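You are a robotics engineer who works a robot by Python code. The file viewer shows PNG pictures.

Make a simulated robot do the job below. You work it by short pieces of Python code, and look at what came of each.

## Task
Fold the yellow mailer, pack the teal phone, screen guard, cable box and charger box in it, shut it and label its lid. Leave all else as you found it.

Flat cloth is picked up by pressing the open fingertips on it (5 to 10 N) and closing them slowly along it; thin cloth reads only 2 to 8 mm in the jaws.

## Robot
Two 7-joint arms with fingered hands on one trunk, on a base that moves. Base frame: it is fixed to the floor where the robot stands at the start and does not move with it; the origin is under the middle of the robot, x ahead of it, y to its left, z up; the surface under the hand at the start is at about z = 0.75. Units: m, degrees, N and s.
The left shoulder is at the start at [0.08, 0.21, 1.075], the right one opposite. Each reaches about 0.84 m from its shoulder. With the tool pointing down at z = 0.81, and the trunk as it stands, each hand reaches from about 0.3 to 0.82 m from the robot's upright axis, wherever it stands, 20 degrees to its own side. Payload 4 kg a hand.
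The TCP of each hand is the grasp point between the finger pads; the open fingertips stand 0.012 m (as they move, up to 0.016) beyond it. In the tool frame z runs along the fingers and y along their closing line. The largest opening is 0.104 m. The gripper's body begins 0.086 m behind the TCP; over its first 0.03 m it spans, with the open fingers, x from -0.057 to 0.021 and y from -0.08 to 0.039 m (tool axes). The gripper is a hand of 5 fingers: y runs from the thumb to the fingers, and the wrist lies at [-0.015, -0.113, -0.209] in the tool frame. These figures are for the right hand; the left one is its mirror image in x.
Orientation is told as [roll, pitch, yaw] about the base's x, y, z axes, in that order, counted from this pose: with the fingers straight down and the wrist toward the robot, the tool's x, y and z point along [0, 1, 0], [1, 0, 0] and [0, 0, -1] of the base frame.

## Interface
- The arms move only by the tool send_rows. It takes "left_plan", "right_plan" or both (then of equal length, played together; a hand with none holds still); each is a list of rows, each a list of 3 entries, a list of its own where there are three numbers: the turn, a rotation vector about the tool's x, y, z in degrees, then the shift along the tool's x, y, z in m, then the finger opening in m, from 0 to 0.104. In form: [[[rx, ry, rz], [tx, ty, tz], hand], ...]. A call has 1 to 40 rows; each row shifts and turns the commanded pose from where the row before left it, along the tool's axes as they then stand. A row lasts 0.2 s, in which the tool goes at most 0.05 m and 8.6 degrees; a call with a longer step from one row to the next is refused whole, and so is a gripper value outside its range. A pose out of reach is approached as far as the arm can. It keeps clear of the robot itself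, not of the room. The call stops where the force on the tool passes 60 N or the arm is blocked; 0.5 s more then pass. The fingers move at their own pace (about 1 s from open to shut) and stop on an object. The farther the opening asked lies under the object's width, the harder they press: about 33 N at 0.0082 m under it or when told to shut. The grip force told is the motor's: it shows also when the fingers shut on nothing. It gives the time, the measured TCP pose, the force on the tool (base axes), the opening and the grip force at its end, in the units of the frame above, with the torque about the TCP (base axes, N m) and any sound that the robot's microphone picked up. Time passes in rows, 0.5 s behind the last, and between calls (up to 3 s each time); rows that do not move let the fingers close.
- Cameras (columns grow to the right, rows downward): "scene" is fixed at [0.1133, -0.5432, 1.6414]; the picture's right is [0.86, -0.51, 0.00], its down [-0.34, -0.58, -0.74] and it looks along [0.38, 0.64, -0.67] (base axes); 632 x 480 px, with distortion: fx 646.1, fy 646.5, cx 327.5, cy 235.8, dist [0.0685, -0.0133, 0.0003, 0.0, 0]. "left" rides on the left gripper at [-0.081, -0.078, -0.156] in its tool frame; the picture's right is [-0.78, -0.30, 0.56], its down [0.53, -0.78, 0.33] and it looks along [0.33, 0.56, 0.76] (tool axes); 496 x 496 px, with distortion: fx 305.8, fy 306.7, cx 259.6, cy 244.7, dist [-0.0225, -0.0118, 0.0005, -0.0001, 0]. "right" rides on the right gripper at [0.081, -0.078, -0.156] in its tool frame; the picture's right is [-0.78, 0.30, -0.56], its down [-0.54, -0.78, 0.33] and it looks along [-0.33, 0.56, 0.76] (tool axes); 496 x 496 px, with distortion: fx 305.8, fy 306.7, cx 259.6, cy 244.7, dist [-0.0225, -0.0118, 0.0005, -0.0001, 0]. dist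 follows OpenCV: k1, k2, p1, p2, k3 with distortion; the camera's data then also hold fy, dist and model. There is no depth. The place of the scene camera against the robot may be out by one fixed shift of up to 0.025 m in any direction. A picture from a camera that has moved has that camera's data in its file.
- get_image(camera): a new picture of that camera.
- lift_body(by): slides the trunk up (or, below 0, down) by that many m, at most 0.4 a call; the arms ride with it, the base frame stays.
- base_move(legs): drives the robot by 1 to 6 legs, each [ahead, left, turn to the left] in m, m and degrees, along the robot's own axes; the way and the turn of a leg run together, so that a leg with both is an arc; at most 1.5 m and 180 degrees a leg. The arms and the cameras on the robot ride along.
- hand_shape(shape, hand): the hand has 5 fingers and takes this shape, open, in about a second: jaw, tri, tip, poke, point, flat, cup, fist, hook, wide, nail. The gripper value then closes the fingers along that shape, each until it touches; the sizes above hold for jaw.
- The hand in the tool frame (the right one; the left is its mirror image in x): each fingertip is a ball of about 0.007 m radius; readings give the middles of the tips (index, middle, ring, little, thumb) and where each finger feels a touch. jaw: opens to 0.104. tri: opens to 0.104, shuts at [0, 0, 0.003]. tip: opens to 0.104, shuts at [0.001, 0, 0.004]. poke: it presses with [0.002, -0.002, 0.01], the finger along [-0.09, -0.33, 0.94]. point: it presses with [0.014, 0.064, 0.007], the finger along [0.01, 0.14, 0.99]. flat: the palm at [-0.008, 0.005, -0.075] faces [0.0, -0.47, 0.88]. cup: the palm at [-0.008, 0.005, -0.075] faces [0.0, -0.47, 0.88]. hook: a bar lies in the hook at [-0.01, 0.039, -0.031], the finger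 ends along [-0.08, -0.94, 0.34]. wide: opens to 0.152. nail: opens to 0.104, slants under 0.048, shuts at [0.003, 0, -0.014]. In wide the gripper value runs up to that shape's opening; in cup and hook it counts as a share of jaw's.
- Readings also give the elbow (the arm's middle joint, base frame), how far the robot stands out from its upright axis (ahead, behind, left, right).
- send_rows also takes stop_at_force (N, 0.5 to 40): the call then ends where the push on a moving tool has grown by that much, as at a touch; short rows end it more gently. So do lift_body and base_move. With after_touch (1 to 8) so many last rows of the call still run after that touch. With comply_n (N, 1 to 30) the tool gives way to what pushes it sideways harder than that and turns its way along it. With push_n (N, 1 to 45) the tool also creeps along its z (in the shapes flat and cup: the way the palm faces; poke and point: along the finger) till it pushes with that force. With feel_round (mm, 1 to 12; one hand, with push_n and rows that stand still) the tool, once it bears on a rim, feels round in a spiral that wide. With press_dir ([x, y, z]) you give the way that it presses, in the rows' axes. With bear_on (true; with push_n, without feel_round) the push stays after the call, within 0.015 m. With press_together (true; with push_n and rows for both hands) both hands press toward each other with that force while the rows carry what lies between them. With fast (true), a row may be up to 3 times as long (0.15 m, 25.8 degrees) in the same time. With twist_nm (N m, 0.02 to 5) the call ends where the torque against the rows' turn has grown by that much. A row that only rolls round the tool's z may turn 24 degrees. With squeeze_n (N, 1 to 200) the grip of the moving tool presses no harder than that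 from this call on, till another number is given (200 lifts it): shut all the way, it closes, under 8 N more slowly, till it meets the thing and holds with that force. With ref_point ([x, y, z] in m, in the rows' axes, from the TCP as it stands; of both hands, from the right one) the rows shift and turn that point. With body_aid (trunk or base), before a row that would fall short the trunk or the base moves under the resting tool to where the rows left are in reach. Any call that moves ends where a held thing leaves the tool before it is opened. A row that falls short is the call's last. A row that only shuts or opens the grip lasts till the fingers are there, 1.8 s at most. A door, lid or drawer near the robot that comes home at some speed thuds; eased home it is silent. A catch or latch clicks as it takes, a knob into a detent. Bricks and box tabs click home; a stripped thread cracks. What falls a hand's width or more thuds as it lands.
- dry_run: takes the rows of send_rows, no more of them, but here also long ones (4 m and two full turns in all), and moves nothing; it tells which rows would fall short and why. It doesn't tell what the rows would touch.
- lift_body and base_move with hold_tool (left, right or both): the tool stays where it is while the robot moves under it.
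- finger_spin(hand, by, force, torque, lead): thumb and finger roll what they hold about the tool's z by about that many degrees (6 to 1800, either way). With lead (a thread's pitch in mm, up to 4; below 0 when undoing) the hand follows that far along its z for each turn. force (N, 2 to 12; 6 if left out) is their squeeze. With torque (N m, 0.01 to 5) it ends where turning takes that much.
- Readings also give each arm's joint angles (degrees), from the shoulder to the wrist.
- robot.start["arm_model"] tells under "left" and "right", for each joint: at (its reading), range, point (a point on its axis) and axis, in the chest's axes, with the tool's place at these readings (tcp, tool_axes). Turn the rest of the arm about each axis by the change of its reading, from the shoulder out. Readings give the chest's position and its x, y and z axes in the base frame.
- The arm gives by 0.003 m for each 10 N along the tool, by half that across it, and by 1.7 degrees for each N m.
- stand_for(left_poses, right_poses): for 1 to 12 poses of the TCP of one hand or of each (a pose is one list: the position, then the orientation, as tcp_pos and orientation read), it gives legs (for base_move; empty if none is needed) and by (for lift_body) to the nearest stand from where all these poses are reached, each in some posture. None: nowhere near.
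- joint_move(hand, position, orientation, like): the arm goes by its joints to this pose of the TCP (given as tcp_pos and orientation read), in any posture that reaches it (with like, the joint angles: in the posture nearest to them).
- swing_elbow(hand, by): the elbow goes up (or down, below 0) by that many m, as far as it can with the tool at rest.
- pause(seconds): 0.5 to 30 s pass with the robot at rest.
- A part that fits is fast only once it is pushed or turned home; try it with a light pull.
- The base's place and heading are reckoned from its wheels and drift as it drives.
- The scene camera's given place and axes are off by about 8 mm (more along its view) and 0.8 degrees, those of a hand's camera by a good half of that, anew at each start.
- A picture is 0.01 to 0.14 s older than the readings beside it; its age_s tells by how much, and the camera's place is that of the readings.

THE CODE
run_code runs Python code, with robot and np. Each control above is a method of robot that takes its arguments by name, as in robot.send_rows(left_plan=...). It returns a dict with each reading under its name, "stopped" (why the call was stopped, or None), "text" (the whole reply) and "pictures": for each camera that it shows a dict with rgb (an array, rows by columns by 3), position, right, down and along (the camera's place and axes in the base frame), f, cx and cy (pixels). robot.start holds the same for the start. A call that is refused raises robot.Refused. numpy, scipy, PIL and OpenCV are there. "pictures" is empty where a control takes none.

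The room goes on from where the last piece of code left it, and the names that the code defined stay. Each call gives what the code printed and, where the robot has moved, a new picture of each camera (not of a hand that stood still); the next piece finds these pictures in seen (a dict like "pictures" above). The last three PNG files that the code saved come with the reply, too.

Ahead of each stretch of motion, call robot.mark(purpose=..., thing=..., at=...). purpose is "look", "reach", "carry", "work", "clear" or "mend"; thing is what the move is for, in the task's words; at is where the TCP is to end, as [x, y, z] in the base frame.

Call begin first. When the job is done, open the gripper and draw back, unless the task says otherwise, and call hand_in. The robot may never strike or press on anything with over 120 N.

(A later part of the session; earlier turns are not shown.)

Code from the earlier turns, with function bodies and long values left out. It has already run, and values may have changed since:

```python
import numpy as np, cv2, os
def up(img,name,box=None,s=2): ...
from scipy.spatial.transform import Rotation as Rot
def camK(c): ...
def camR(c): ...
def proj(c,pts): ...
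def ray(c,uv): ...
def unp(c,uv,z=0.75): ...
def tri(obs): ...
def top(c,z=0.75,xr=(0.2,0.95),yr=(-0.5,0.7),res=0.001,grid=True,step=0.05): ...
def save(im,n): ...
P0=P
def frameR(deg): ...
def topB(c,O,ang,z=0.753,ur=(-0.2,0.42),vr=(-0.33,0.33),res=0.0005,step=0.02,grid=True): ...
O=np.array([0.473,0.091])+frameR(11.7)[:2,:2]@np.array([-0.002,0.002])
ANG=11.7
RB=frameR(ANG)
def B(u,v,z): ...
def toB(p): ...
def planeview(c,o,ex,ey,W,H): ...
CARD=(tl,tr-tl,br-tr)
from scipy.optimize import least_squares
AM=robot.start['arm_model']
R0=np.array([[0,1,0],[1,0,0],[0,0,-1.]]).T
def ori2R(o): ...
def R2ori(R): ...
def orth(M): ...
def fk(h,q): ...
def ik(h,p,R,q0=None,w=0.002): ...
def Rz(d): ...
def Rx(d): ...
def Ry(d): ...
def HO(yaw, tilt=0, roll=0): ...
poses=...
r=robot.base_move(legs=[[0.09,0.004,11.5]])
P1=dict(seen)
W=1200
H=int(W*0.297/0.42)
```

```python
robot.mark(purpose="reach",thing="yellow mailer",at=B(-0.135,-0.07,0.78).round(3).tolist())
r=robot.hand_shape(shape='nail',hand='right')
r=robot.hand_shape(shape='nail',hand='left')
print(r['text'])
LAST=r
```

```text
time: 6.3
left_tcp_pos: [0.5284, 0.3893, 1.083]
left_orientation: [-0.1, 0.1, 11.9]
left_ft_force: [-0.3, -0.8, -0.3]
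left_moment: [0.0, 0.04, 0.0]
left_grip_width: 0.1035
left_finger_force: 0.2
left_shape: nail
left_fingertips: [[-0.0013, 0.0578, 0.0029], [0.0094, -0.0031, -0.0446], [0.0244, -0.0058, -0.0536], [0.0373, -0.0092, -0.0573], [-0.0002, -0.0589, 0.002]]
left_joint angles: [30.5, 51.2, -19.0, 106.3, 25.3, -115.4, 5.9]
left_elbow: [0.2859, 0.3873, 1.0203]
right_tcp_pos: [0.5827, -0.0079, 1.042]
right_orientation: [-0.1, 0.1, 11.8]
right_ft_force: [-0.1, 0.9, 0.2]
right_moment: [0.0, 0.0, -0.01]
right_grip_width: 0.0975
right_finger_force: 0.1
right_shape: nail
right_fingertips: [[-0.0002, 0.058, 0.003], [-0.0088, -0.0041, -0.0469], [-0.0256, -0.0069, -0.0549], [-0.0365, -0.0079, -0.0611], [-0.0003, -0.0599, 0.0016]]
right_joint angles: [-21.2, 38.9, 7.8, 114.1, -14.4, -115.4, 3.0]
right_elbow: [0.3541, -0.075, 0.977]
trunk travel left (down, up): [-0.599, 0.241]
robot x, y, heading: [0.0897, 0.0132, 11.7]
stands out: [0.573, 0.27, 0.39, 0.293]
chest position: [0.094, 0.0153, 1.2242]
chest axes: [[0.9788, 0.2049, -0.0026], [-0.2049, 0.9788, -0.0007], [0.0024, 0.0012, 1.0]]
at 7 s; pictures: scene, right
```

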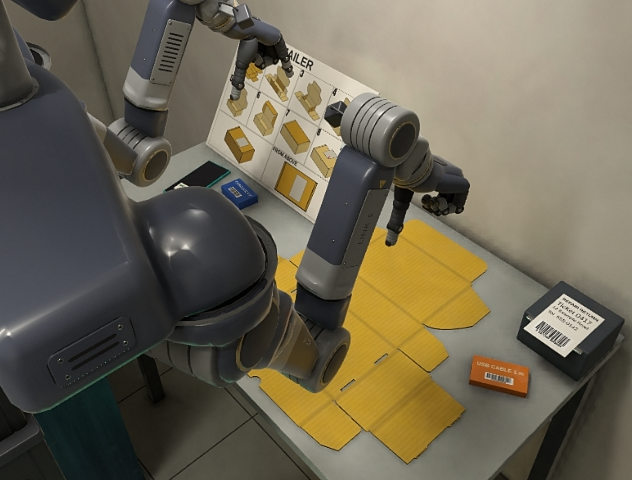

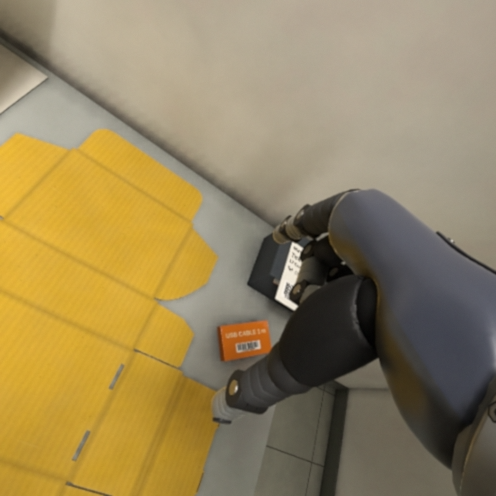

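```python
from scipy.spatial.transform import Slerp, RotationSpline
from scipy.interpolate import PchipInterpolator
STATE={'last':LAST}
GRIP={'left':0.104,'right':0.104}
LOG=[]
def upd(r):
    STATE['last']=r; return r
def pose(h,r=None):
    r=r or STATE['last']
    return toB(np.array(r[h+'_tcp_pos'])), RB.T@ori2R(r[h+'_orientation'])
def ytr(R):
    e=Rot.from_matrix(R@R0.T).as_euler('xyz',degrees=True); return np.round([e[2],-e[1],e[0]],1)
def dense(wps,smooth=True,N=400):
    # wps: list of (p,R,g); returns dense samples and a cost parameter
    ps=np.array([w[0] for w in wps],float); Rs=Rot.from_matrix(np.array([w[1] for w in wps])); gs=np.array([w[2] for w in wps],float)
    d=np.maximum(np.linalg.norm(np.diff(ps,axis=0),axis=1)/0.04,np.degrees((Rs[:-1].inv()*Rs[1:]).magnitude())/8)
    d=np.maximum(d,0.02)
    s=np.r_[0,np.cumsum(d)]; t=np.linspace(0,s[-1],N)
    P=PchipInterpolator(s,ps)(t) if (smooth and len(wps)>2) else np.stack([np.interp(t,s,ps[:,i]) for i in range(3)],1)
    return P,Slerp(s,Rs)(t),np.interp(t,s,gs)
def sample(wps,v=0.035,w=7.5,n=None,ease=True,smooth=True):
    P,R,G=dense(wps,smooth)
    c=np.maximum(np.linalg.norm(np.diff(P,axis=0),axis=1)/v,np.degrees((R[:-1].inv()*R[1:]).magnitude())/w)+1e-6
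    s=np.r_[0,np.cumsum(c)]
    need=int(np.ceil(s[-1]+(1 if (ease and s[-1]>2) else 0)-1e-3))
    need=max(need,1)
    if n is None: return need
    wts=np.ones(n)
    if ease and n>3: wts[0]=0.5;wts[-1]=0.5
    q=np.r_[0,np.cumsum(wts)]/wts.sum()*s[-1]
    idx=np.interp(q,s,np.arange(len(s)))
    Pi=np.stack([np.interp(idx,np.arange(len(s)),P[:,i]) for i in range(3)],1)
    Ri=Slerp(np.arange(len(s)),R)(idx).as_matrix(); Gi=np.interp(idx,np.arange(len(s)),G)
    return list(zip(Pi,Ri,Gi))
def torows(seq):
    rows=[]
    for (p0,Ra,g0),(p1,Rb,g1) in zip(seq[:-1],seq[1:]):
        rv=Rot.from_matrix(Ra.T@Rb).as_rotvec(degrees=True)
        rows.append([[float(x) for x in np.round(rv,4)],[float(x) for x in np.round(Ra.T@(p1-p0),6)],float(np.clip(g1,0,0.152))])
    return rows
CMD={}
def plan(L=None,R=None,v=0.035,w=7.5,ease=True,smooth=True,from_cmd=(),n=None):
    W={}
    for h,wps in (('left',L),('right',R)):
        if wps is None: continue
        p,Rm=CMD[h] if h in from_cmd else pose(h)
        lst=[(p,Rm,GRIP[h])]
        for x in wps:
            lst.append((np.array(x[0],float),x[1] if x[1] is not None else lst[-1][1],x[2] if len(x)>2 and x[2] is not None else lst[-1][2]))
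        W[h]=lst
    n=n or max(sample(x,v,w,None,ease,smooth) for x in W.values())
    return {h:sample(x,v,w,n,ease,smooth) for h,x in W.items()}
def dry(S):
    r=robot.dry_run(**{h+'_plan':torows(s)[:40] for h,s in S.items()})
    print(len(list(S.values())[0])-1,'rows;',r['text']); return r
def show(r=None,hs=('left','right')):
    r=r or STATE['last']
    print('t',r['time'],'stopped:',r['stopped'])
    for h in hs:
        p,R=pose(h,r)
        print(h,'p',np.round(p*1000,1),'ytr',ytr(R),'F',np.round(np.array(r[h+'_ft_force'])@RB,1),'M',np.round(np.array(r[h+'_moment'])@RB,2),'g',r[h+'_grip_width'],r[h+'_finger_force'],'q',np.round(r[h+'_joint angles']).astype(int),'elb',np.round(toB(r[h+'_elbow']),2))
    std=('time','trunk travel','robot x','stands out','chest ')
    for l in r['text'].split('\n'):
        k=l.split(':')[0]
        if any(l.startswith(s) for s in std): continue
        if k.startswith(('left_','right_')) and k.split('_',1)[1] in ('tcp_pos','orientation','ft_force','moment','grip_width','finger_force','shape','fingertips','joint angles','elbow'): continue
        print('   >>',l)
def run(S,quiet=False,**kw):
    rows={h+'_plan':torows(s) for h,s in S.items()}
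    n=len(list(rows.values())[0])
    for i in range(0,n,40):
        r=upd(robot.send_rows(**{k:x[i:i+40] for k,x in rows.items()},**kw))
        LOG.append(r)
        if r['stopped']: break
    for h,s in S.items():
        GRIP[h]=float(s[-1][2]); CMD[h]=(s[-1][0],s[-1][1]) if not r['stopped'] else pose(h)
    if not quiet: show(r,tuple(S.keys()))
    return r
def mark(purpose,thing,p): robot.mark(purpose=purpose,thing=thing,at=[float(x) for x in np.round(B(*p),3)])
def tips(h,r=None):
    r=r or STATE['last']; p,R=pose(h,r)
    return p+np.array(r[h+'_fingertips'])@R.T
show()
S=plan(L=[((0.02,0.17,0.95),HO(-55),0.07),((-0.015,0.07,0.80),HO(-90),0.052)],R=[((-0.07,-0.11,0.92),HO(8,5),0.06),((-0.135,-0.075,0.80),HO(10,10),0.04)])
dry(S)
```

```text
t 6.3 stopped: None
left p [ 116.7  278.9 1083. ] ytr [ 0.2 -0.1 -0.1] F [-0.5 -0.7 -0.3] M [0.01 0.04 0.  ] g 0.1035 0.2 q [  30   51  -19  106   25 -115    6] elb [-0.12  0.33  1.02]
right p [  89.4 -121.1 1042. ] ytr [ 0.1 -0.1 -0.1] F [0.1 0.9 0.2] M [ 0.    0.   -0.01] g 0.0975 0.1 q [ -21   39    8  114  -14 -115    3] elb [-0.15 -0.14  0.98]
14 rows; every row is in reach
left fingertips at the last pose, as now bent (base frame): [[0.453, 0.101, 0.799], [0.448, 0.163, 0.848], [0.464, 0.17, 0.856], [0.476, 0.173, 0.863], [0.429, 0.217, 0.799]]
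right fingertips at the last pose, as now bent (base frame): [[0.408, 0.014, 0.809], [0.346, -0.02, 0.846], [0.348, -0.037, 0.854], [0.351, -0.049, 0.859], [0.3, -0.029, 0.788]]
at 9 s; pictures: scene
```

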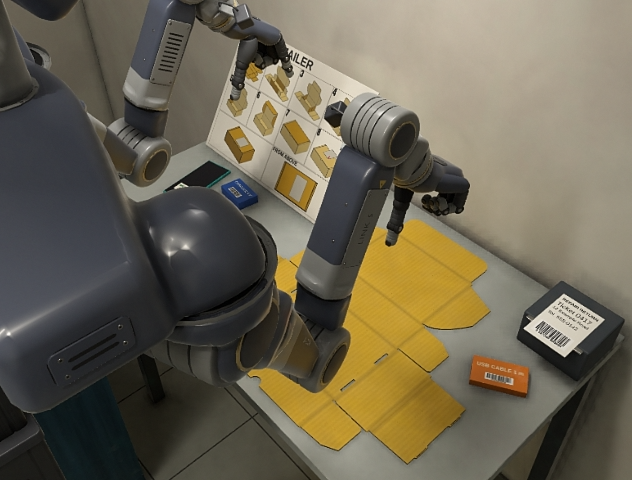

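```python
mark("reach","yellow mailer",(-0.135,-0.075,0.80))
r=run(S)
print(r['right_fingertips']);print(r['left_fingertips'])
def pics(names=('scene','left','right')):
    out={}
    for n in names:
        g=robot.get_image(camera=n)
        out[n]=g['pictures'][n] if 'pictures' in g else g
    return out
P2=pics()
up(P2['right']['rgb'],'r.png',(150,150,400,400),s=5)
up(P2['left']['rgb'],'l.png',(120,150,370,400),s=5)
```

```text
t 13.6 stopped: None
left p [-15.7  71.6 800.9] ytr [-90.1  -0.   -0.1] F [0.3 0.4 0.3] M [0.01 0.01 0.02] g 0.0514 0.1 q [ 41  12 -53  95  46 -92 -72] elb [-0.28  0.26  0.93]
right p [-133.2  -76.3  801.9] ytr [ 9.8 10.   0.2] F [-1.1  0.3  0.2] M [ 0.02 -0.02  0.03] g 0.0402 0.0 q [-33 -42 -16 122 -48 -47  55] elb [-0.49 -0.33  1.01]
   >> left joints allow a turn about the tool's z of: [160.0, -60.0]
   >> right joints allow a turn about the tool's z of: [100.0, -70.0]
[[0.001, 0.027, -0.014], [-0.0088, -0.0041, -0.0469], [-0.0246, -0.0059, -0.0555], [-0.0368, -0.0078, -0.0625], [0.0005, -0.0271, -0.0147]]
[[0.0002, 0.0329, -0.0112], [0.0092, -0.0039, -0.0469], [0.025, -0.0078, -0.0553], [0.0367, -0.009, -0.0623], [0.0002, -0.0341, -0.0116]]
at 14 s; pictures: scene, right, left, r.png, l.png
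```

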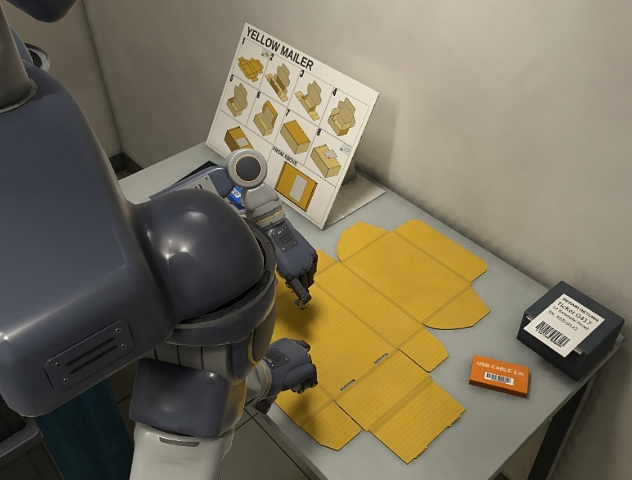

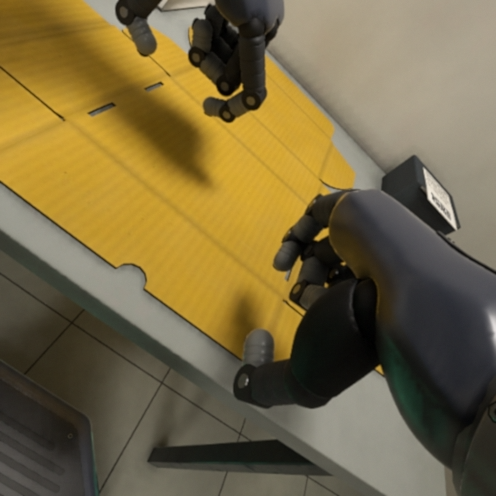

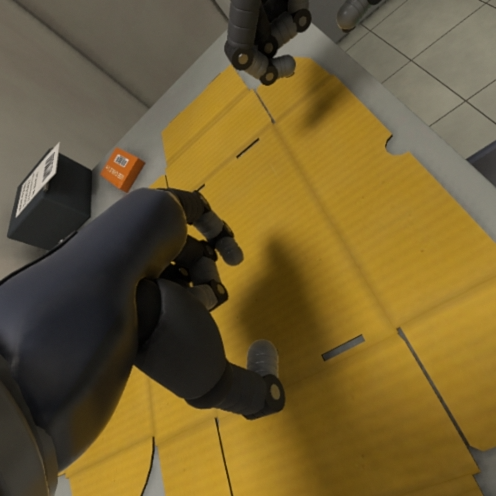

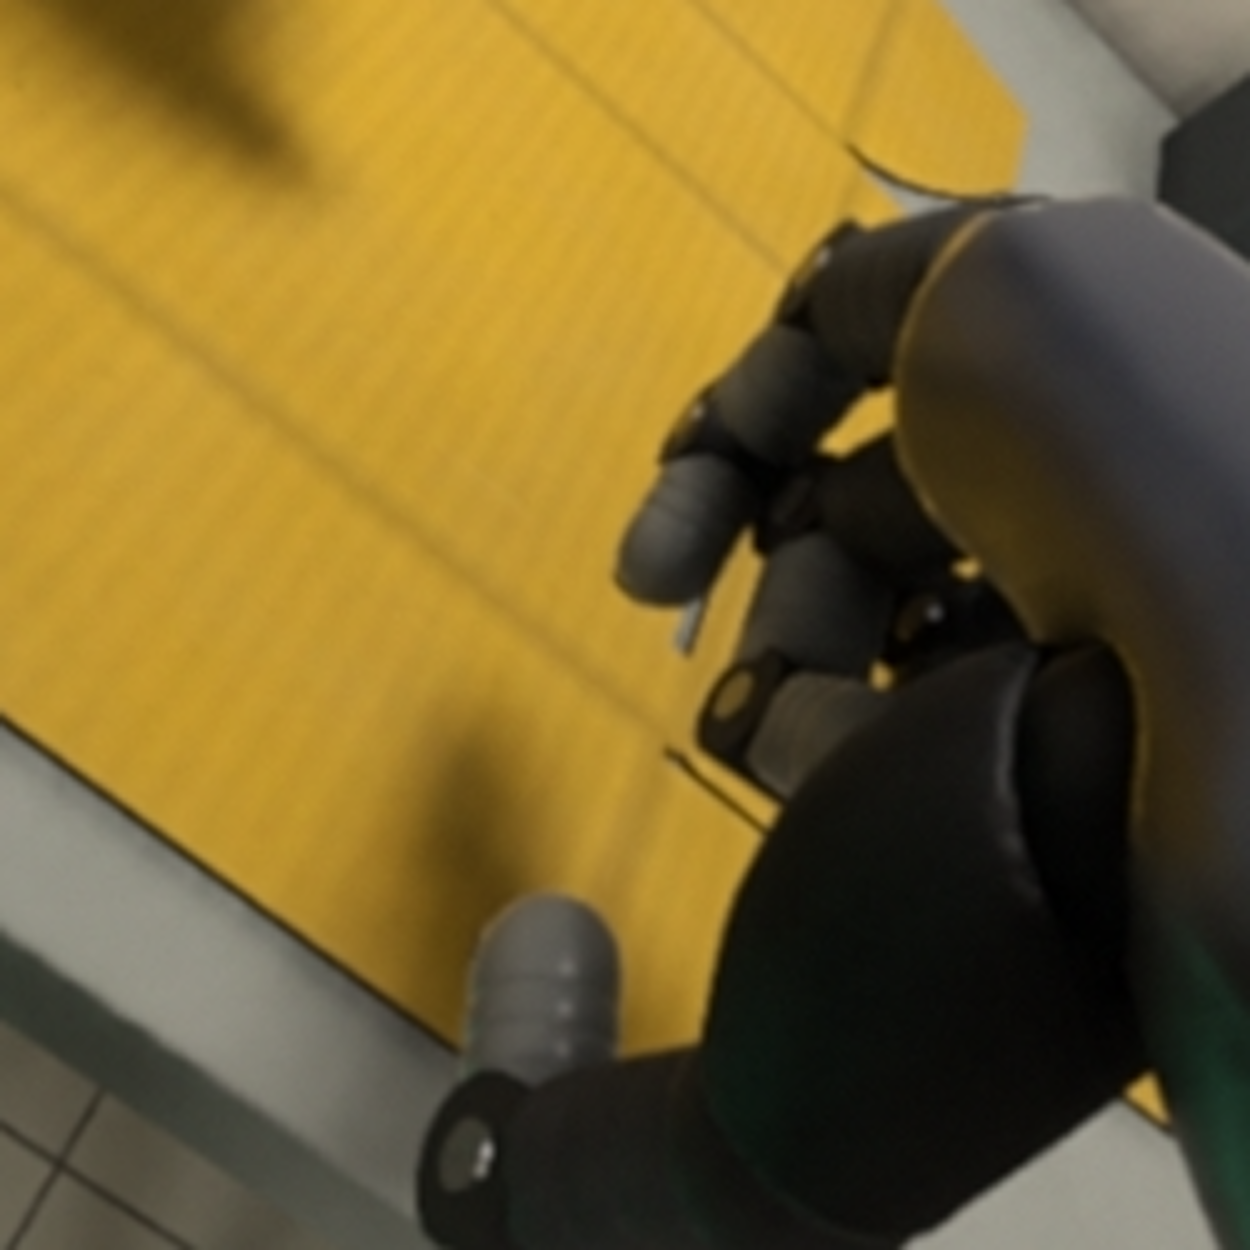

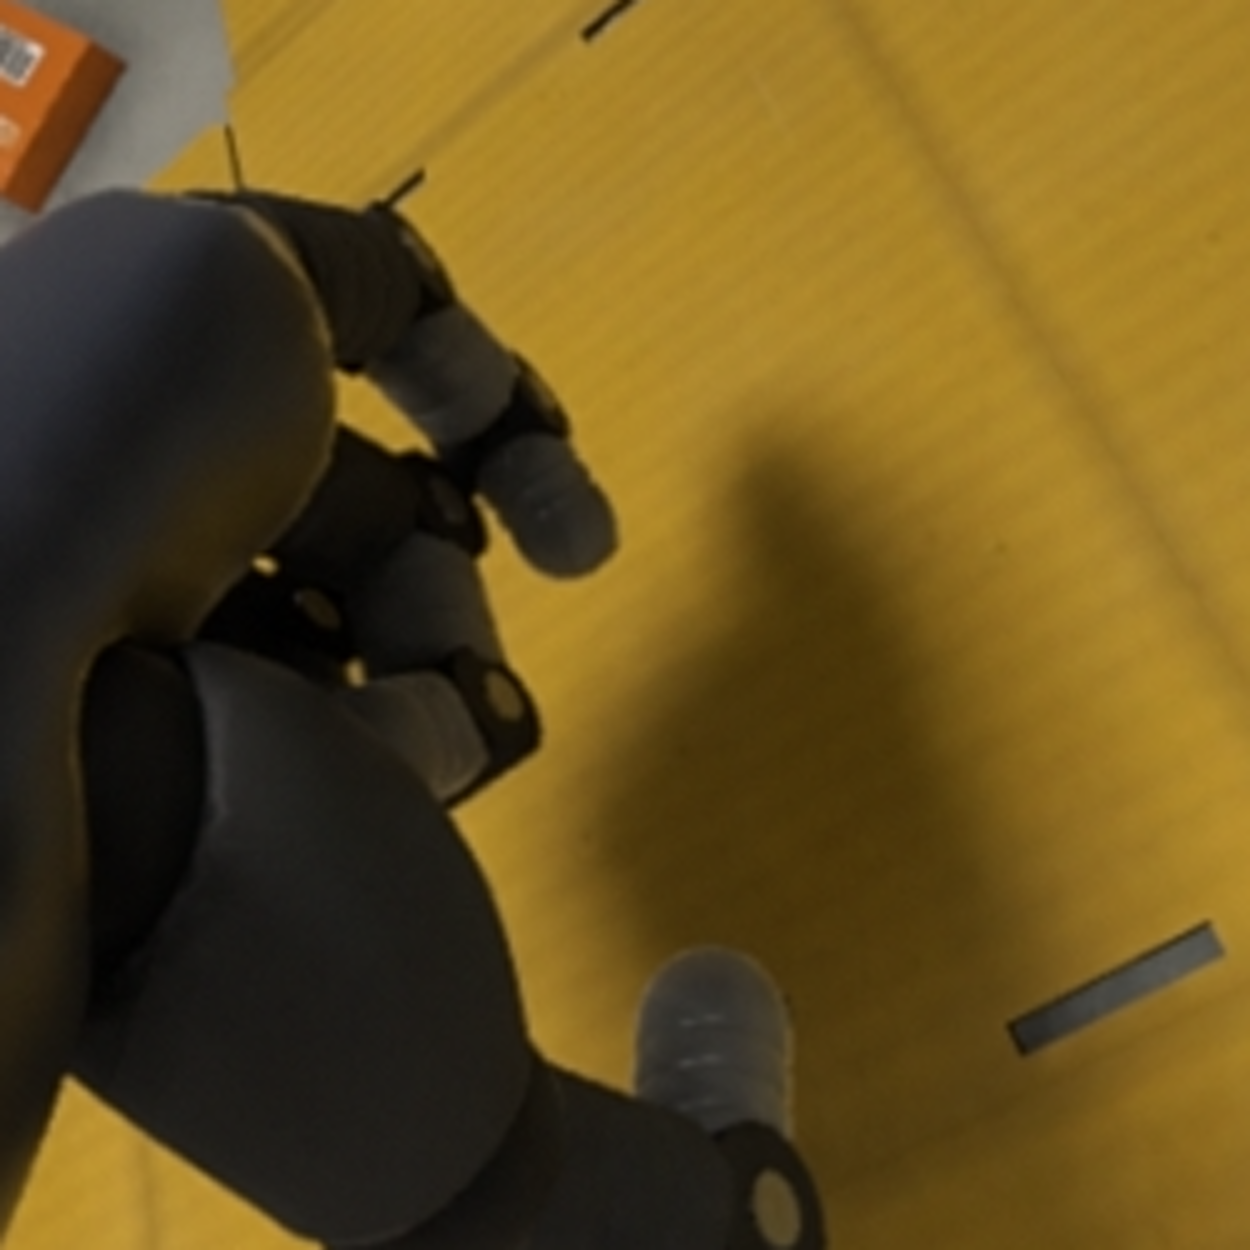

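```python
up(P2['right']['rgb'],'r.png',(100,0,300,140),s=7)
up(P2['left']['rgb'],'l.png',(200,0,400,100),s=7)
up(P2['scene']['rgb'],'s.png',(220,220,360,430),s=6)
for c in ('left','right','scene'):
    for h in ('left','right'):
        T=tips(h); print(c,h,np.round(proj(P2[c],[B(*t) for t in T[[0,4]]]),1).tolist())
```

```text
left left [[236.7, 253.2], [268.6, 354.3]]
left right [[288.2, 62.5], [347.9, 14.7]]
right left [[210.4, 104.0], [144.4, 40.3]]
right right [[284.0, 262.1], [260.2, 343.8]]
scene left [[297.9, 302.6], [273.5, 281.5]]
scene right [[297.0, 369.3], [274.4, 396.3]]
at 14 s; pictures: r.png, l.png, s.png
```

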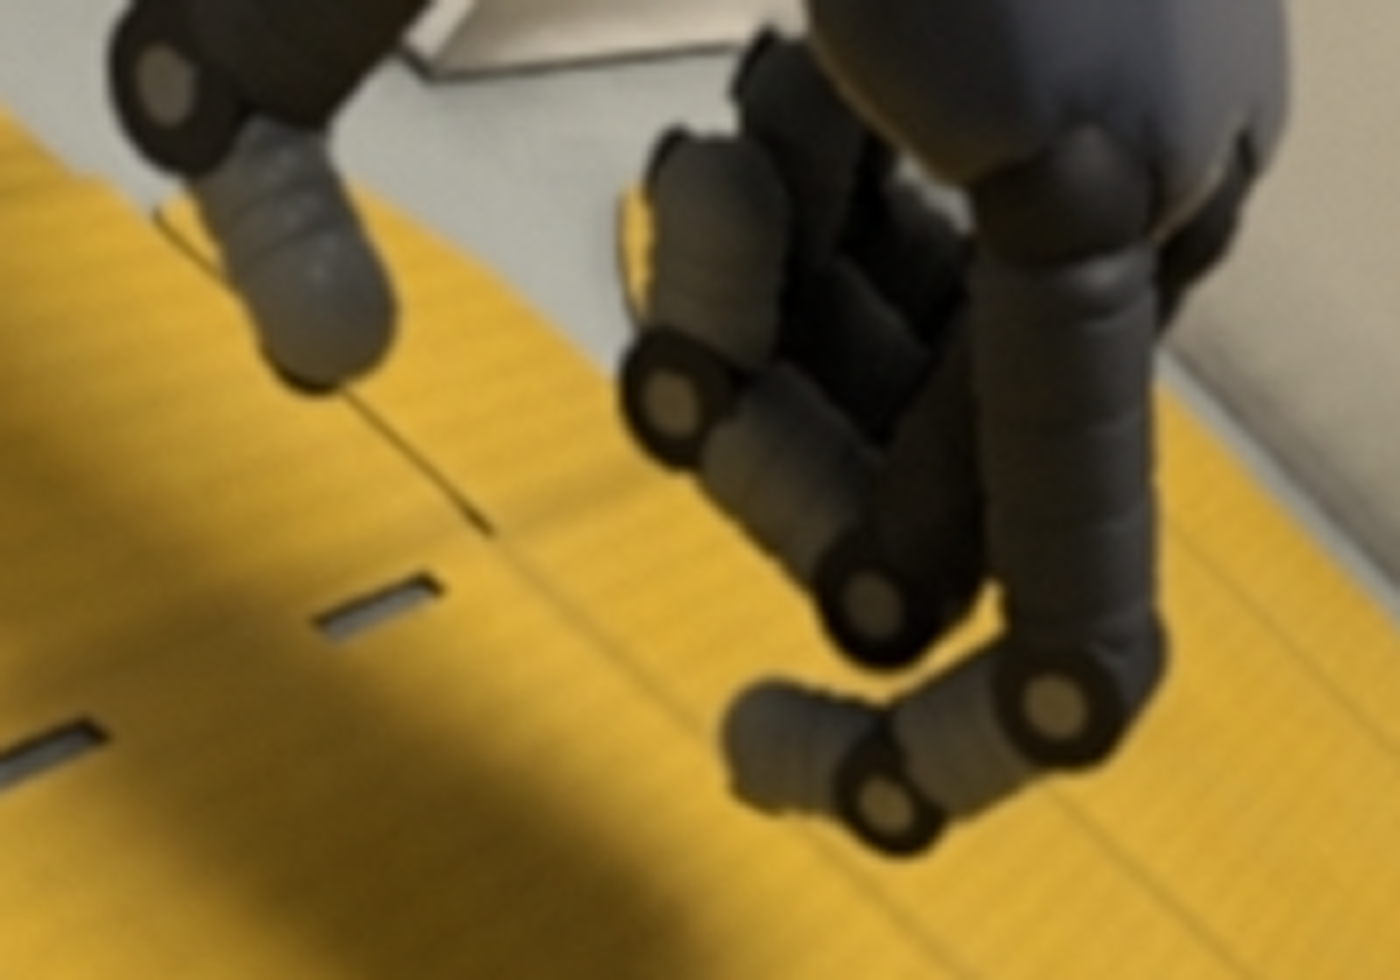

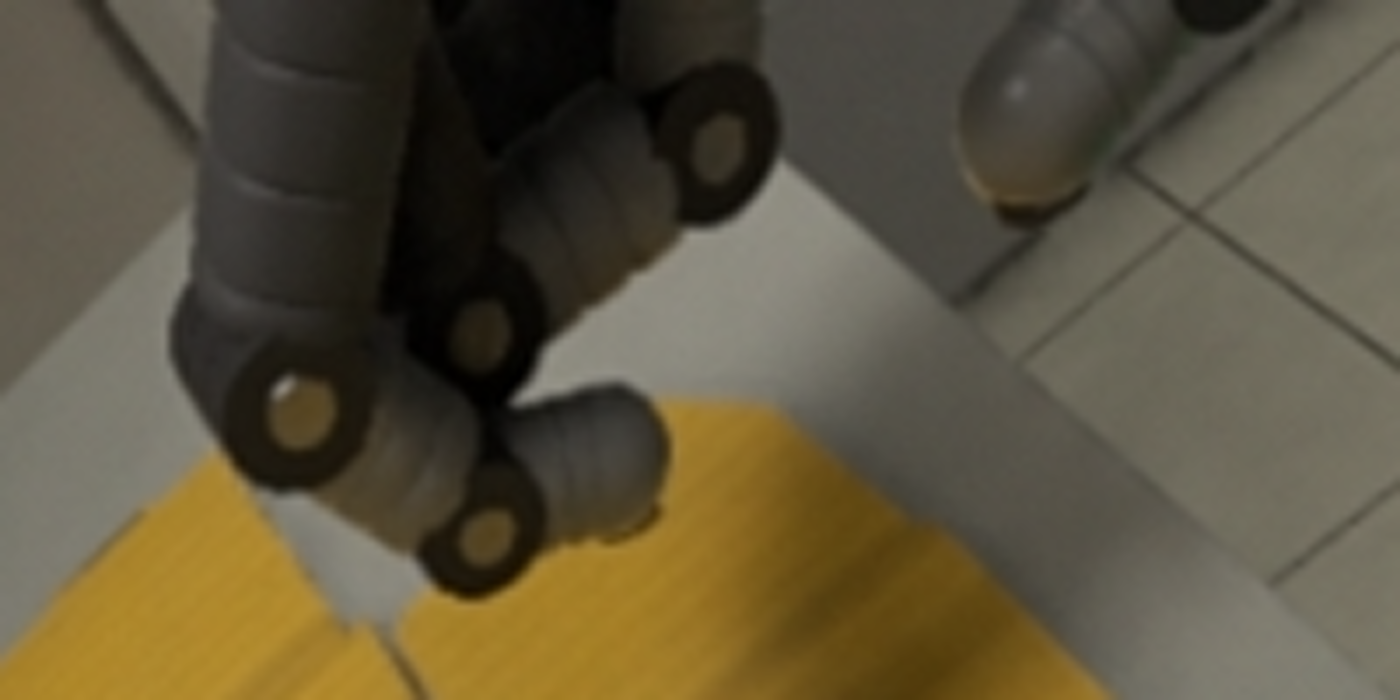

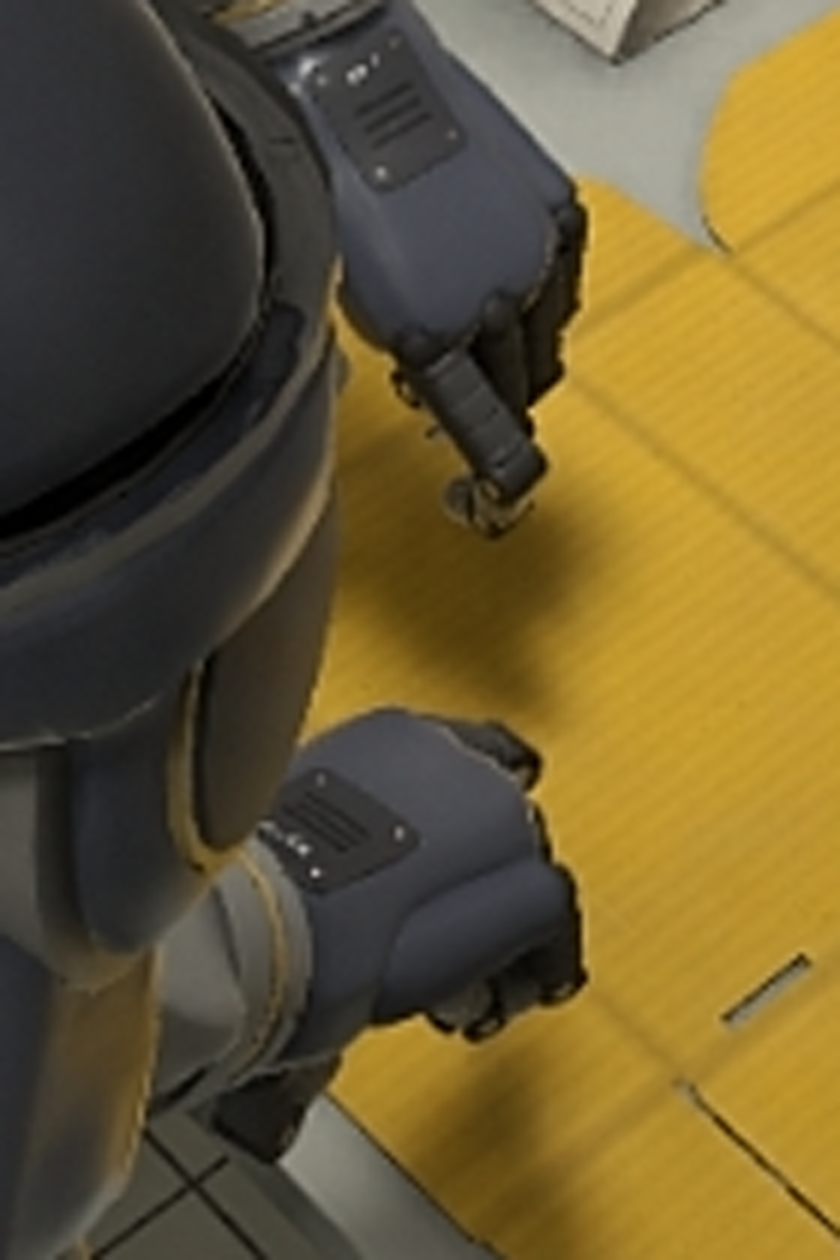

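```python
from scipy.ndimage import map_coordinates, gaussian_filter
CAL={'left':np.zeros(6),'right':np.zeros(6),'scene':np.zeros(6),'odo':np.zeros(3)}
def corr(c,name,moved=True,cal=None):
    # returns the camera in the present odometry frame
    cal=cal or CAL
    d=cal[name]; R=camR(c)  # rows: cam axes
    pos=np.array(c['position'])+R.T@d[:3]
    R2=Rot.from_rotvec(d[3:]).as_matrix()@R
    if name=='scene' or not moved:
        o=cal['odo']; Q=Rot.from_euler('z',o[2]).as_matrix()
        pos=Q@pos+np.array([o[0],o[1],0]); R2=R2@Q.T
    cc=dict(c); cc.update(position=pos,right=R2[0],down=R2[1],along=R2[2]); return cc
DN=['uf','ve','vs','ua','ub','vd','vt','ut','v1','v2','s1','s2']
D0=np.array([-147,183,267,71,68,169,100,358,107.5,112,24,53.5])/1000
def segs(D):
    uf,ve,vs,ua,ub,vd,vt,ut,v1,v2,s1,s2=D; S=[]
    for sg in (1,-1):
        L=[((uf,.016),(uf,.108),(-1,0)),((-.124,ve),(-.084,ve),(0,1)),((-.018,vs),(.018,vs),(0,1)),
           ((ua,.205),(ub,.262),(1,0)),((-ua,.205),(-ub,.262),(-1,0)),((.084,ve),(.124,ve),(0,1)),
           ((.216,vd),(.256,vd),(0,1)),((.299,vt),(.335,vt),(0,1)),((ut,0),(ut,.078),(1,0))]
        for su in (1,-1):
            L+=[((su*(s1+.004),v1),(su*(s2-.004),v1),(0,1)),((su*(s1+.004),v2),(su*(s2-.004),v2),(0,-1))]
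        for a,b,n in L: S.append((np.array([a[0],sg*a[1]]),np.array([b[0],sg*b[1]]),np.array([n[0],sg*n[1]])))
    return S
VIEWS=[(P0['scene'],'scene',False),(P0['left'],'left',False),(P0['right'],'right',False),(P1['left'],'left',True),(P1['right'],'right',True),(P2['left'],'left',True),(P2['right'],'right',True),(P2['scene'],'scene',True)]
def yel(c):
    im=c['rgb'].astype(float); return (im[...,0]-im[...,2])
def bw(q,bp):  # blank coords -> base
    q=np.atleast_2d(q); a=np.radians(ANG)+bp[2]; R=np.array([[np.cos(a),-np.sin(a)],[np.sin(a),np.cos(a)]])
    return np.c_[q@R.T+O+bp[:2],np.full(len(q),bp[3])]
def unpack(x):
    return {'left':x[0:6],'right':x[6:12],'scene':x[12:18],'odo':x[18:21]},x[21:25],x[25:]
x=np.r_[np.zeros(21),0,0,0,0.752,D0]; x0=x.copy()
sig=np.r_[[.003]*3,[.006]*3,[.003]*3,[.006]*3,[.012]*3,[.012]*3,.003,.003,.005,1,1,1,.002,[.004]*len(D0)]
TR=tips('right');TL=tips('left')
FO=[(P2['right'],'right',B(*TR[0]),(282.6,260.6)),(P2['right'],'right',B(*TR[4]),(258.6,343.2)),(P2['left'],'left',B(*TL[0]),(233,255.6)),(P2['left'],'left',B(*TL[4]),(262.2,353.6)),
    (P2['right'],'right',B(*TL[0]),(211,105.6)),(P2['right'],'right',B(*TL[4]),(146.5,44.6)),(P2['left'],'left',B(*TR[0]),(286,64.6)),(P2['left'],'left',B(*TR[4]),(347.5,18.9))]
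def detect(x,rng):
    cal,bp,D=unpack(x); obs=[]
    for vi,(c,n,mv) in enumerate(VIEWS):
        cc=corr(c,n,mv,cal); Y=yel(c); im=c['rgb'].astype(float)
        for si,(a,b,nn) in enumerate(segs(D)):
            slot=np.linalg.norm(a-b)<0.03 and abs(abs(a[1])-.11)<.004
            for t in np.linspace(0,1,4):
                q=a+(b-a)*t; rr=min(rng,0.003) if slot else rng
                if slot and rng>0.004: continue
                ds=np.linspace(-rr,rr,41); uv=proj(cc,bw(q+ds[:,None]*nn,bp))
                if uv.min()<3 or uv[:,0].max()>Y.shape[1]-4 or uv[:,1].max()>Y.shape[0]-4: continue
                y=map_coordinates(Y,[uv[:,1],uv[:,0]],order=1)
                hi=y[:5].mean(); lo=y[-12:].min()
                if hi<55 or lo>0.45*hi: continue
                if not slot and map_coordinates(im[...,1],[uv[-3:,1],uv[-3:,0]],order=1).mean()<70: continue
                k=np.argmax(y<(hi+lo)/2)
                if k==0: continue
                f=(y[k-1]-(hi+lo)/2)/(y[k-1]-y[k]); obs.append((vi,si,t,uv[k-1]+(uv[k]-uv[k-1])*f))
    return obs
def res(x,obs):
    cal,bp,D=unpack(x); S=segs(D); out=[]
    for vi,(c,n,mv) in enumerate(VIEWS):
        o=[k for k in obs if k[0]==vi]
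        if not o: continue
        cc=corr(c,n,mv,cal)
        q=np.array([S[k[1]][0]+(S[k[1]][1]-S[k[1]][0])*k[2] for k in o]); d=np.array([S[k[1]][1]-S[k[1]][0] for k in o])
        p0=proj(cc,bw(q,bp));p1=proj(cc,bw(q+d*0.05,bp)); t=p1-p0;t/=np.linalg.norm(t,axis=1)[:,None]
        e=np.array([k[3] for k in o])-p0; out.append((e[:,0]*t[:,1]-e[:,1]*t[:,0])/0.6)
    for c,n,p,uv in FO: out.append((proj(corr(c,n,True,cal),p)[0]-uv)/1.2)
    out.append((x-x0)/sig)
    return np.concatenate(out)
for rng in (0.009,0.005,0.003,0.003):
    obs=detect(x,rng); s=least_squares(res,x,args=(obs,),loss='soft_l1',x_scale=sig.clip(0,0.01)); x=s.x
    print(rng,len(obs),np.median(abs(res(x,obs)[:len(obs)]))*0.6)
cal,bp,D=unpack(x)
for k,v in cal.items(): print(k,np.round(v*1000,1))
print(np.round(bp*1000,1),dict(zip(DN,np.round(D*1000,1))))
print(np.round(res(x,obs)[len(obs):len(obs)+16]*1.2,1))
```

```text
0.009 273 0.12469890546269324
0.005 274 0.09479250920921371
0.003 354 0.09837023412675494
0.003 376 0.09488023243652077
left [  3.8  -0.   -2.  -10.    2.6  -2.2]
right [ -0.1  -0.2  -4.8   3.9  -0.9 -10.1]
scene [ -0.5  -4.  -10.3   4.4  -1.7  -2.6]
odo [ 2.  -0.9  4. ]
[  1.   -3.2   6.9 753.3] {'uf': np.float64(-147.5), 've': np.float64(183.5), 'vs': np.float64(267.9), 'ua': np.float64(71.4), 'ub': np.float64(69.1), 'vd': np.float64(169.1), 'vt': np.float64(100.5), 'ut': np.float64(360.6), 'v1': np.float64(107.9), 'v2': np.float64(112.8), 's1': np.float64(24.0), 's2': np.float64(53.5)}
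[ 0.9  0.1  2.4 -3.  -1.2  0.6  0.2  2.8 -1.3  0.4 -2.4 -0.5 -3.   3.4
 -5.8  1.9]
at 14 s; pictures: none, as the robot has not moved
```

```python
CAL=cal; O=O+bp[:2]; ANG=ANG+np.degrees(bp[2]); RB=frameR(ANG); print(O,ANG)
def C(Pd,n,moved=True): return corr(Pd[n],n,moved)
def totool(h,p): 
    q,R=pose(h); return np.round((toB(p)-q)@R*1000,1)
cl,cr=C(P2,'left'),C(P2,'right')
for nm,h,a,b in [('R idx DIP','right',(269.2,76),(287.2,234.6)),('R idx PIP','right',(242.7,58.2),(312,204)),('R idx tip','right',(286,64.6),(282.6,260.6)),('R th tip','right',(347.5,18.9),(258.6,343.2)),
                 ('R mid DIP','right',(302.3,20.4),(296.2,289)),('R mid PIP','right',(268.3,47.4),(308,251)),
                 ('L idx DIP','left',(227.6,228),(225.9,114.2)),('L idx PIP','left',(203.6,201.2),(250.3,100)),('L th IP','left',(274.6,391),(123.5,11.7)),('L th tip','left',(262.2,353.6),(146.5,44.6)),('L idx tip','left',(233,255.6),(211,105.6))]:
    p,e=tri([(cl,a),(cr,b)]); print(nm,totool(h,p),e)
# thumb IP of right: intersect with plane x=+8.5mm
def on_tool_plane(h,c,uv,x):
    q,R=pose(h); o=(toB(c['position'])-q)@R; d=(ray(c,[uv])[0]@RB)@R
    return np.round((o+d*(x-o[0])/d[0])*1000,1)
for xx in (0.006,0.009,0.012): print(on_tool_plane('right',cr,(243,380.6),xx),on_tool_plane('left',cl,(274.6,391),-xx))
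show()
```

```text
[0.4716737  0.08930847] 12.095287981117254
R idx DIP [  8.   41.1 -20.3] [array([-0.6, -0.3]), array([-0.7,  0.3])]
R idx PIP [ 10.7  52.8 -43.3] [array([-0.9, -0.6]), array([-1. ,  0.4])]
R idx tip [  3.1  24.9 -16.1] [array([-0.3, -0.2]), array([-0.4,  0.1])]
R th tip [  2.4 -30.  -15. ] [array([-1.1, -0.4]), array([-1.5,  0.5])]
R mid DIP [ -0.6   1.4 -32.9] [array([-0.8, -0.4]), array([-1. ,  0.3])]
R mid PIP [ -3.   30.2 -31.6] [array([-0.7, -0.4]), array([-0.9,  0.3])]
L idx DIP [ -7.4  47.9 -19.6] [array([-0.8, -0.3]), array([-0.6,  0.2])]
L idx PIP [ -9.8  56.5 -42.8] [array([-1.6, -0.7]), array([-1.3,  0.6])]
L th IP [ -6.8 -53.9 -23.1] [array([-1.2, -0.5]), array([-0.9,  0. ])]
L th tip [ -0.2 -32.6 -12.4] [array([-1. , -0.4]), array([-0.7,  0.1])]
L idx tip [ -0.4  33.2 -11.8] [array([-1.2, -0.5]), array([-1. ,  0.3])]
[  6.  -51.  -18.5] [ -6.  -53.9 -20.8]
[  9.  -52.1 -23.9] [ -9.  -54.9 -26. ]
[ 12.  -53.1 -29.2] [-12.  -55.8 -31.1]
t 13.6 stopped: None
left p [-15.6  75.1 800.9] ytr [-90.5  -0.   -0.1] F [0.3 0.3 0.3] M [0.01 0.01 0.02] g 0.0514 0.1 q [ 41  12 -53  95  46 -92 -72] elb [-0.28  0.26  0.93]
right p [-134.   -72.   801.9] ytr [ 9.4 10.   0.2] F [-1.1  0.3  0.2] M [ 0.02 -0.02  0.03] g 0.0402 0.0 q [-33 -42 -16 122 -48 -47  55] elb [-0.49 -0.33  1.01]
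   >> left joints allow a turn about the tool's z of: [160.0, -60.0]
   >> right joints allow a turn about the tool's z of: [100.0, -70.0]
at 14 s; pictures: none, as the robot has not moved
```

```python
def at(pt,R,off): return np.array(pt,float)-R@np.array(off,float)
TN=np.array([0,-0.0255,-0.0045])   # thumb nail edge at opening 0.046
Rr=HO(0,7)
pr=at((-0.157,-0.075,0.757),Rr,TN)
mark("reach","yellow mailer",pr)
S=plan(L=[((-0.010,0.065,0.769),HO(-90),0.07)],R=[(pr,Rr,0.046)],v=0.015)
r=run(S); print(r['right_fingertips'],r['left_fingertips'])
def still(h,n=3,g=None,**kw):
    g=GRIP[h] if g is None else g
    r=upd(robot.send_rows(**{h+'_plan':[[[0,0,0],[0,0,0],float(g)]]*n},**kw)); GRIP[h]=g; LOG.append(r); show(r,(h,)); return r
mark("work","yellow mailer",(-0.010,0.065,0.762))
r=still('left',5,push_n=9,bear_on=True)
print(np.round(tips('left')*1000,1))
```

```text
t 15.6 stopped: None
left p [-10.2  64.  769.2] ytr [-89.8  -0.    0.4] F [-0.6  0.7  0.6] M [-0.    0.08 -0.02] g 0.0701 0.1 q [ 39  11 -53  90  44 -86 -74] elb [-0.28  0.25  0.92]
right p [-131.4  -74.9  753.6] ytr [0.3 7.2 0.1] F [-0.2 -0.4  0.2] M [-0.04 -0.01  0.02] g 0.0456 0.1 q [-27 -37 -20 112 -52 -50  65] elb [-0.48 -0.3   0.99]
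   >> left joints allow a turn about the tool's z of: [150.0, -60.0]
   >> right joints allow a turn about the tool's z of: [210.0, -80.0]
[[0.0007, 0.0296, -0.0141], [-0.0088, -0.0041, -0.0469], [-0.0246, -0.0059, -0.0555], [-0.0368, -0.0078, -0.0625], [0.0013, -0.0308, -0.0154]] [[-0.0005, 0.0417, 0.0021], [0.0092, -0.0039, -0.0469], [0.025, -0.0078, -0.0553], [0.0367, -0.009, -0.0623], [-0.0004, -0.0428, 0.0014]]
t 16.8 stopped: None
left p [-10.7  62.9 763. ] ytr [-89.8   0.1   0.5] F [ 0.2  1.3 10.6] M [-0.19  0.03  0.  ] g 0.0702 0.0 q [ 39  10 -53  89  44 -85 -75] elb [-0.29  0.25  0.93]
   >> left_mean force: [-0.18, -0.02, 5.15]
   >> left_still pressing with: 9
   >> left_touch: [[-0.0034, 0.045, 0.0105], -, -, -, [0.0014, -0.0465, 0.0101]]
   >> right_mean force: [0.08, 0.42, -0.13]
   >> left joints allow a turn about the tool's z of: [150.0, -60.0]
[[-11.1  21.2 761. ]
 [ -1.9  66.9 810. ]
 [ 13.8  70.9 818.5]
 [ 25.4  72.2 825.6]
 [-11.3 105.7 761.5]]
at 17 s; pictures: scene, right, left
```

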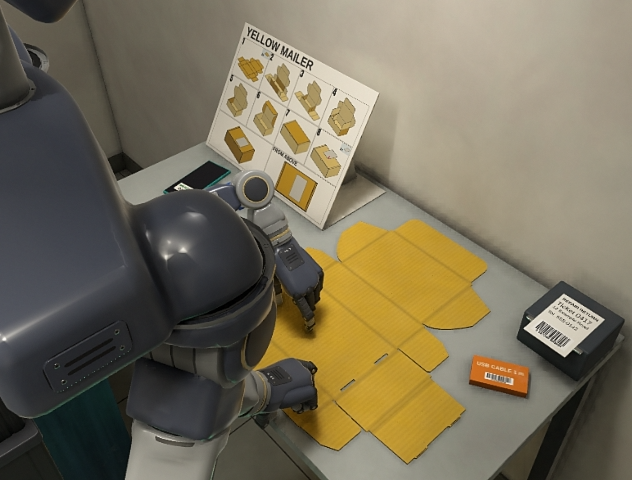

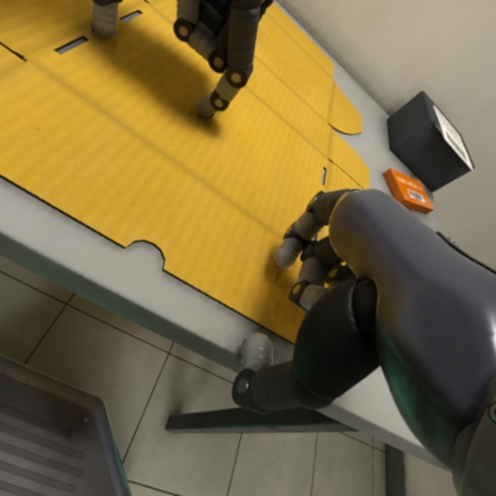

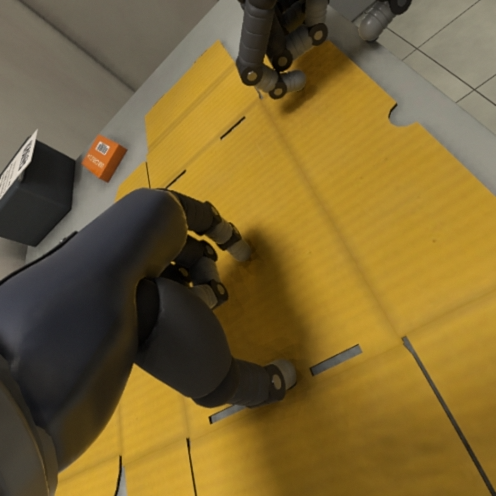

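```python
mark("work","yellow mailer: front wall",(-0.118,-0.075,0.748))
p,R=pose('right'); dn=(R.T@np.array([0,0,-1.])).tolist()
r=still('right',3,push_n=3,press_dir=dn)
p,R=pose('right'); print('nail',np.round((p+R@TN)*1000,1))
```

```text
t 17.7 stopped: None
right p [-132.7  -73.1  750.5] ytr [0.3 7.3 0.1] F [ 0.2  0.4 -0.2] M [-0.    0.04  0.  ] g 0.0456 0.0 q [-27 -37 -20 112 -53 -50  65] elb [-0.48 -0.3   1.  ]
   >> left_mean force: [-0.7, 0.74, 8.99]
   >> left_still pressing with: 9
   >> left_touch: [[-0.0028, 0.0454, 0.011], -, -, -, [-0.0024, -0.0471, 0.01]]
   >> right_mean force: [-0.08, 0.04, 0.11]
   >> right joints allow a turn about the tool's z of: [210.0, -80.0]
nail [-158.6  -73.3  751.7]
at 18 s; pictures: scene, right
```

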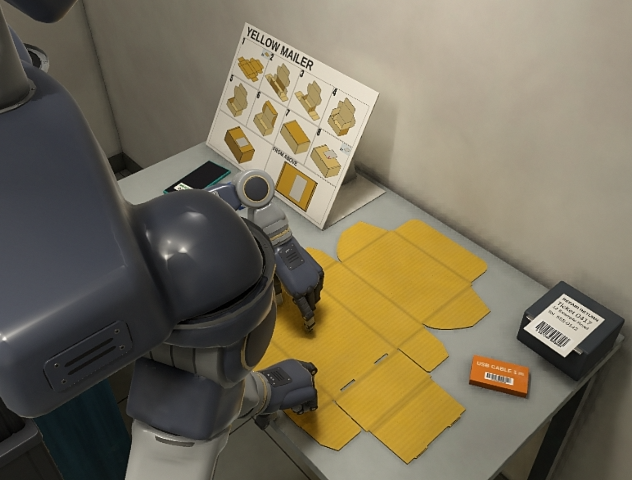

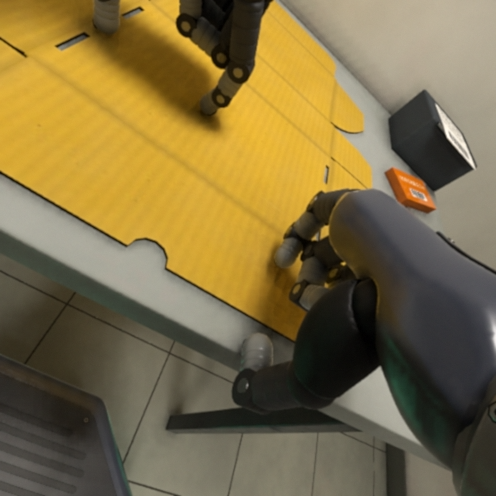

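```python
def slide(h,d,n,pre=0,post=0,g=None,**kw):
    p,R=pose(h); g=GRIP[h] if g is None else g
    st=[float(x) for x in R.T@np.array(d,float)/n]
    z=[[0,0,0],[0,0,0],float(g)]
    rows=[z]*pre+[[[0,0,0],st,float(g)]]*n+[z]*post
    if 'press' in kw: kw['press_dir']=[float(x) for x in R.T@np.array(kw.pop('press'),float)]
    r=upd(robot.send_rows(**{h+'_plan':rows},**kw)); GRIP[h]=g; LOG.append(r); show(r,(h,)); return r
r=slide('right',(0.016,0,0),6,pre=3,push_n=3,press=(0,0,-1))
p,R=pose('right'); print('nail',np.round((p+R@TN)*1000,1))
P3=pics(('left','right'))
up(P3['right']['rgb'],'r.png',(170,240,370,420),s=5)
up(P3['left']['rgb'],'l.png',(240,0,440,130),s=6)
```

```text
t 20.2 stopped: None
right p [-118.3  -72.3  746.9] ytr [0.4 7.1 0.1] F [-3.4 -0.7  3.9] M [0.   0.14 0.03] g 0.046 0.0 q [-27 -34 -18 110 -49 -50  62] elb [-0.47 -0.3   0.99]
   >> left_still pressing with: 9
   >> left_touch: [[-0.0029, 0.0463, 0.0106], -, -, -, [-0.0022, -0.048, 0.0099]]
   >> right_touch: [-, -, -, -, [-0.0016, -0.0306, -0.0067]]
   >> right joints allow a turn about the tool's z of: [80.0, -80.0]
nail [-144.1  -72.5  748.2]
at 20 s; pictures: scene, right, r.png, l.png
```

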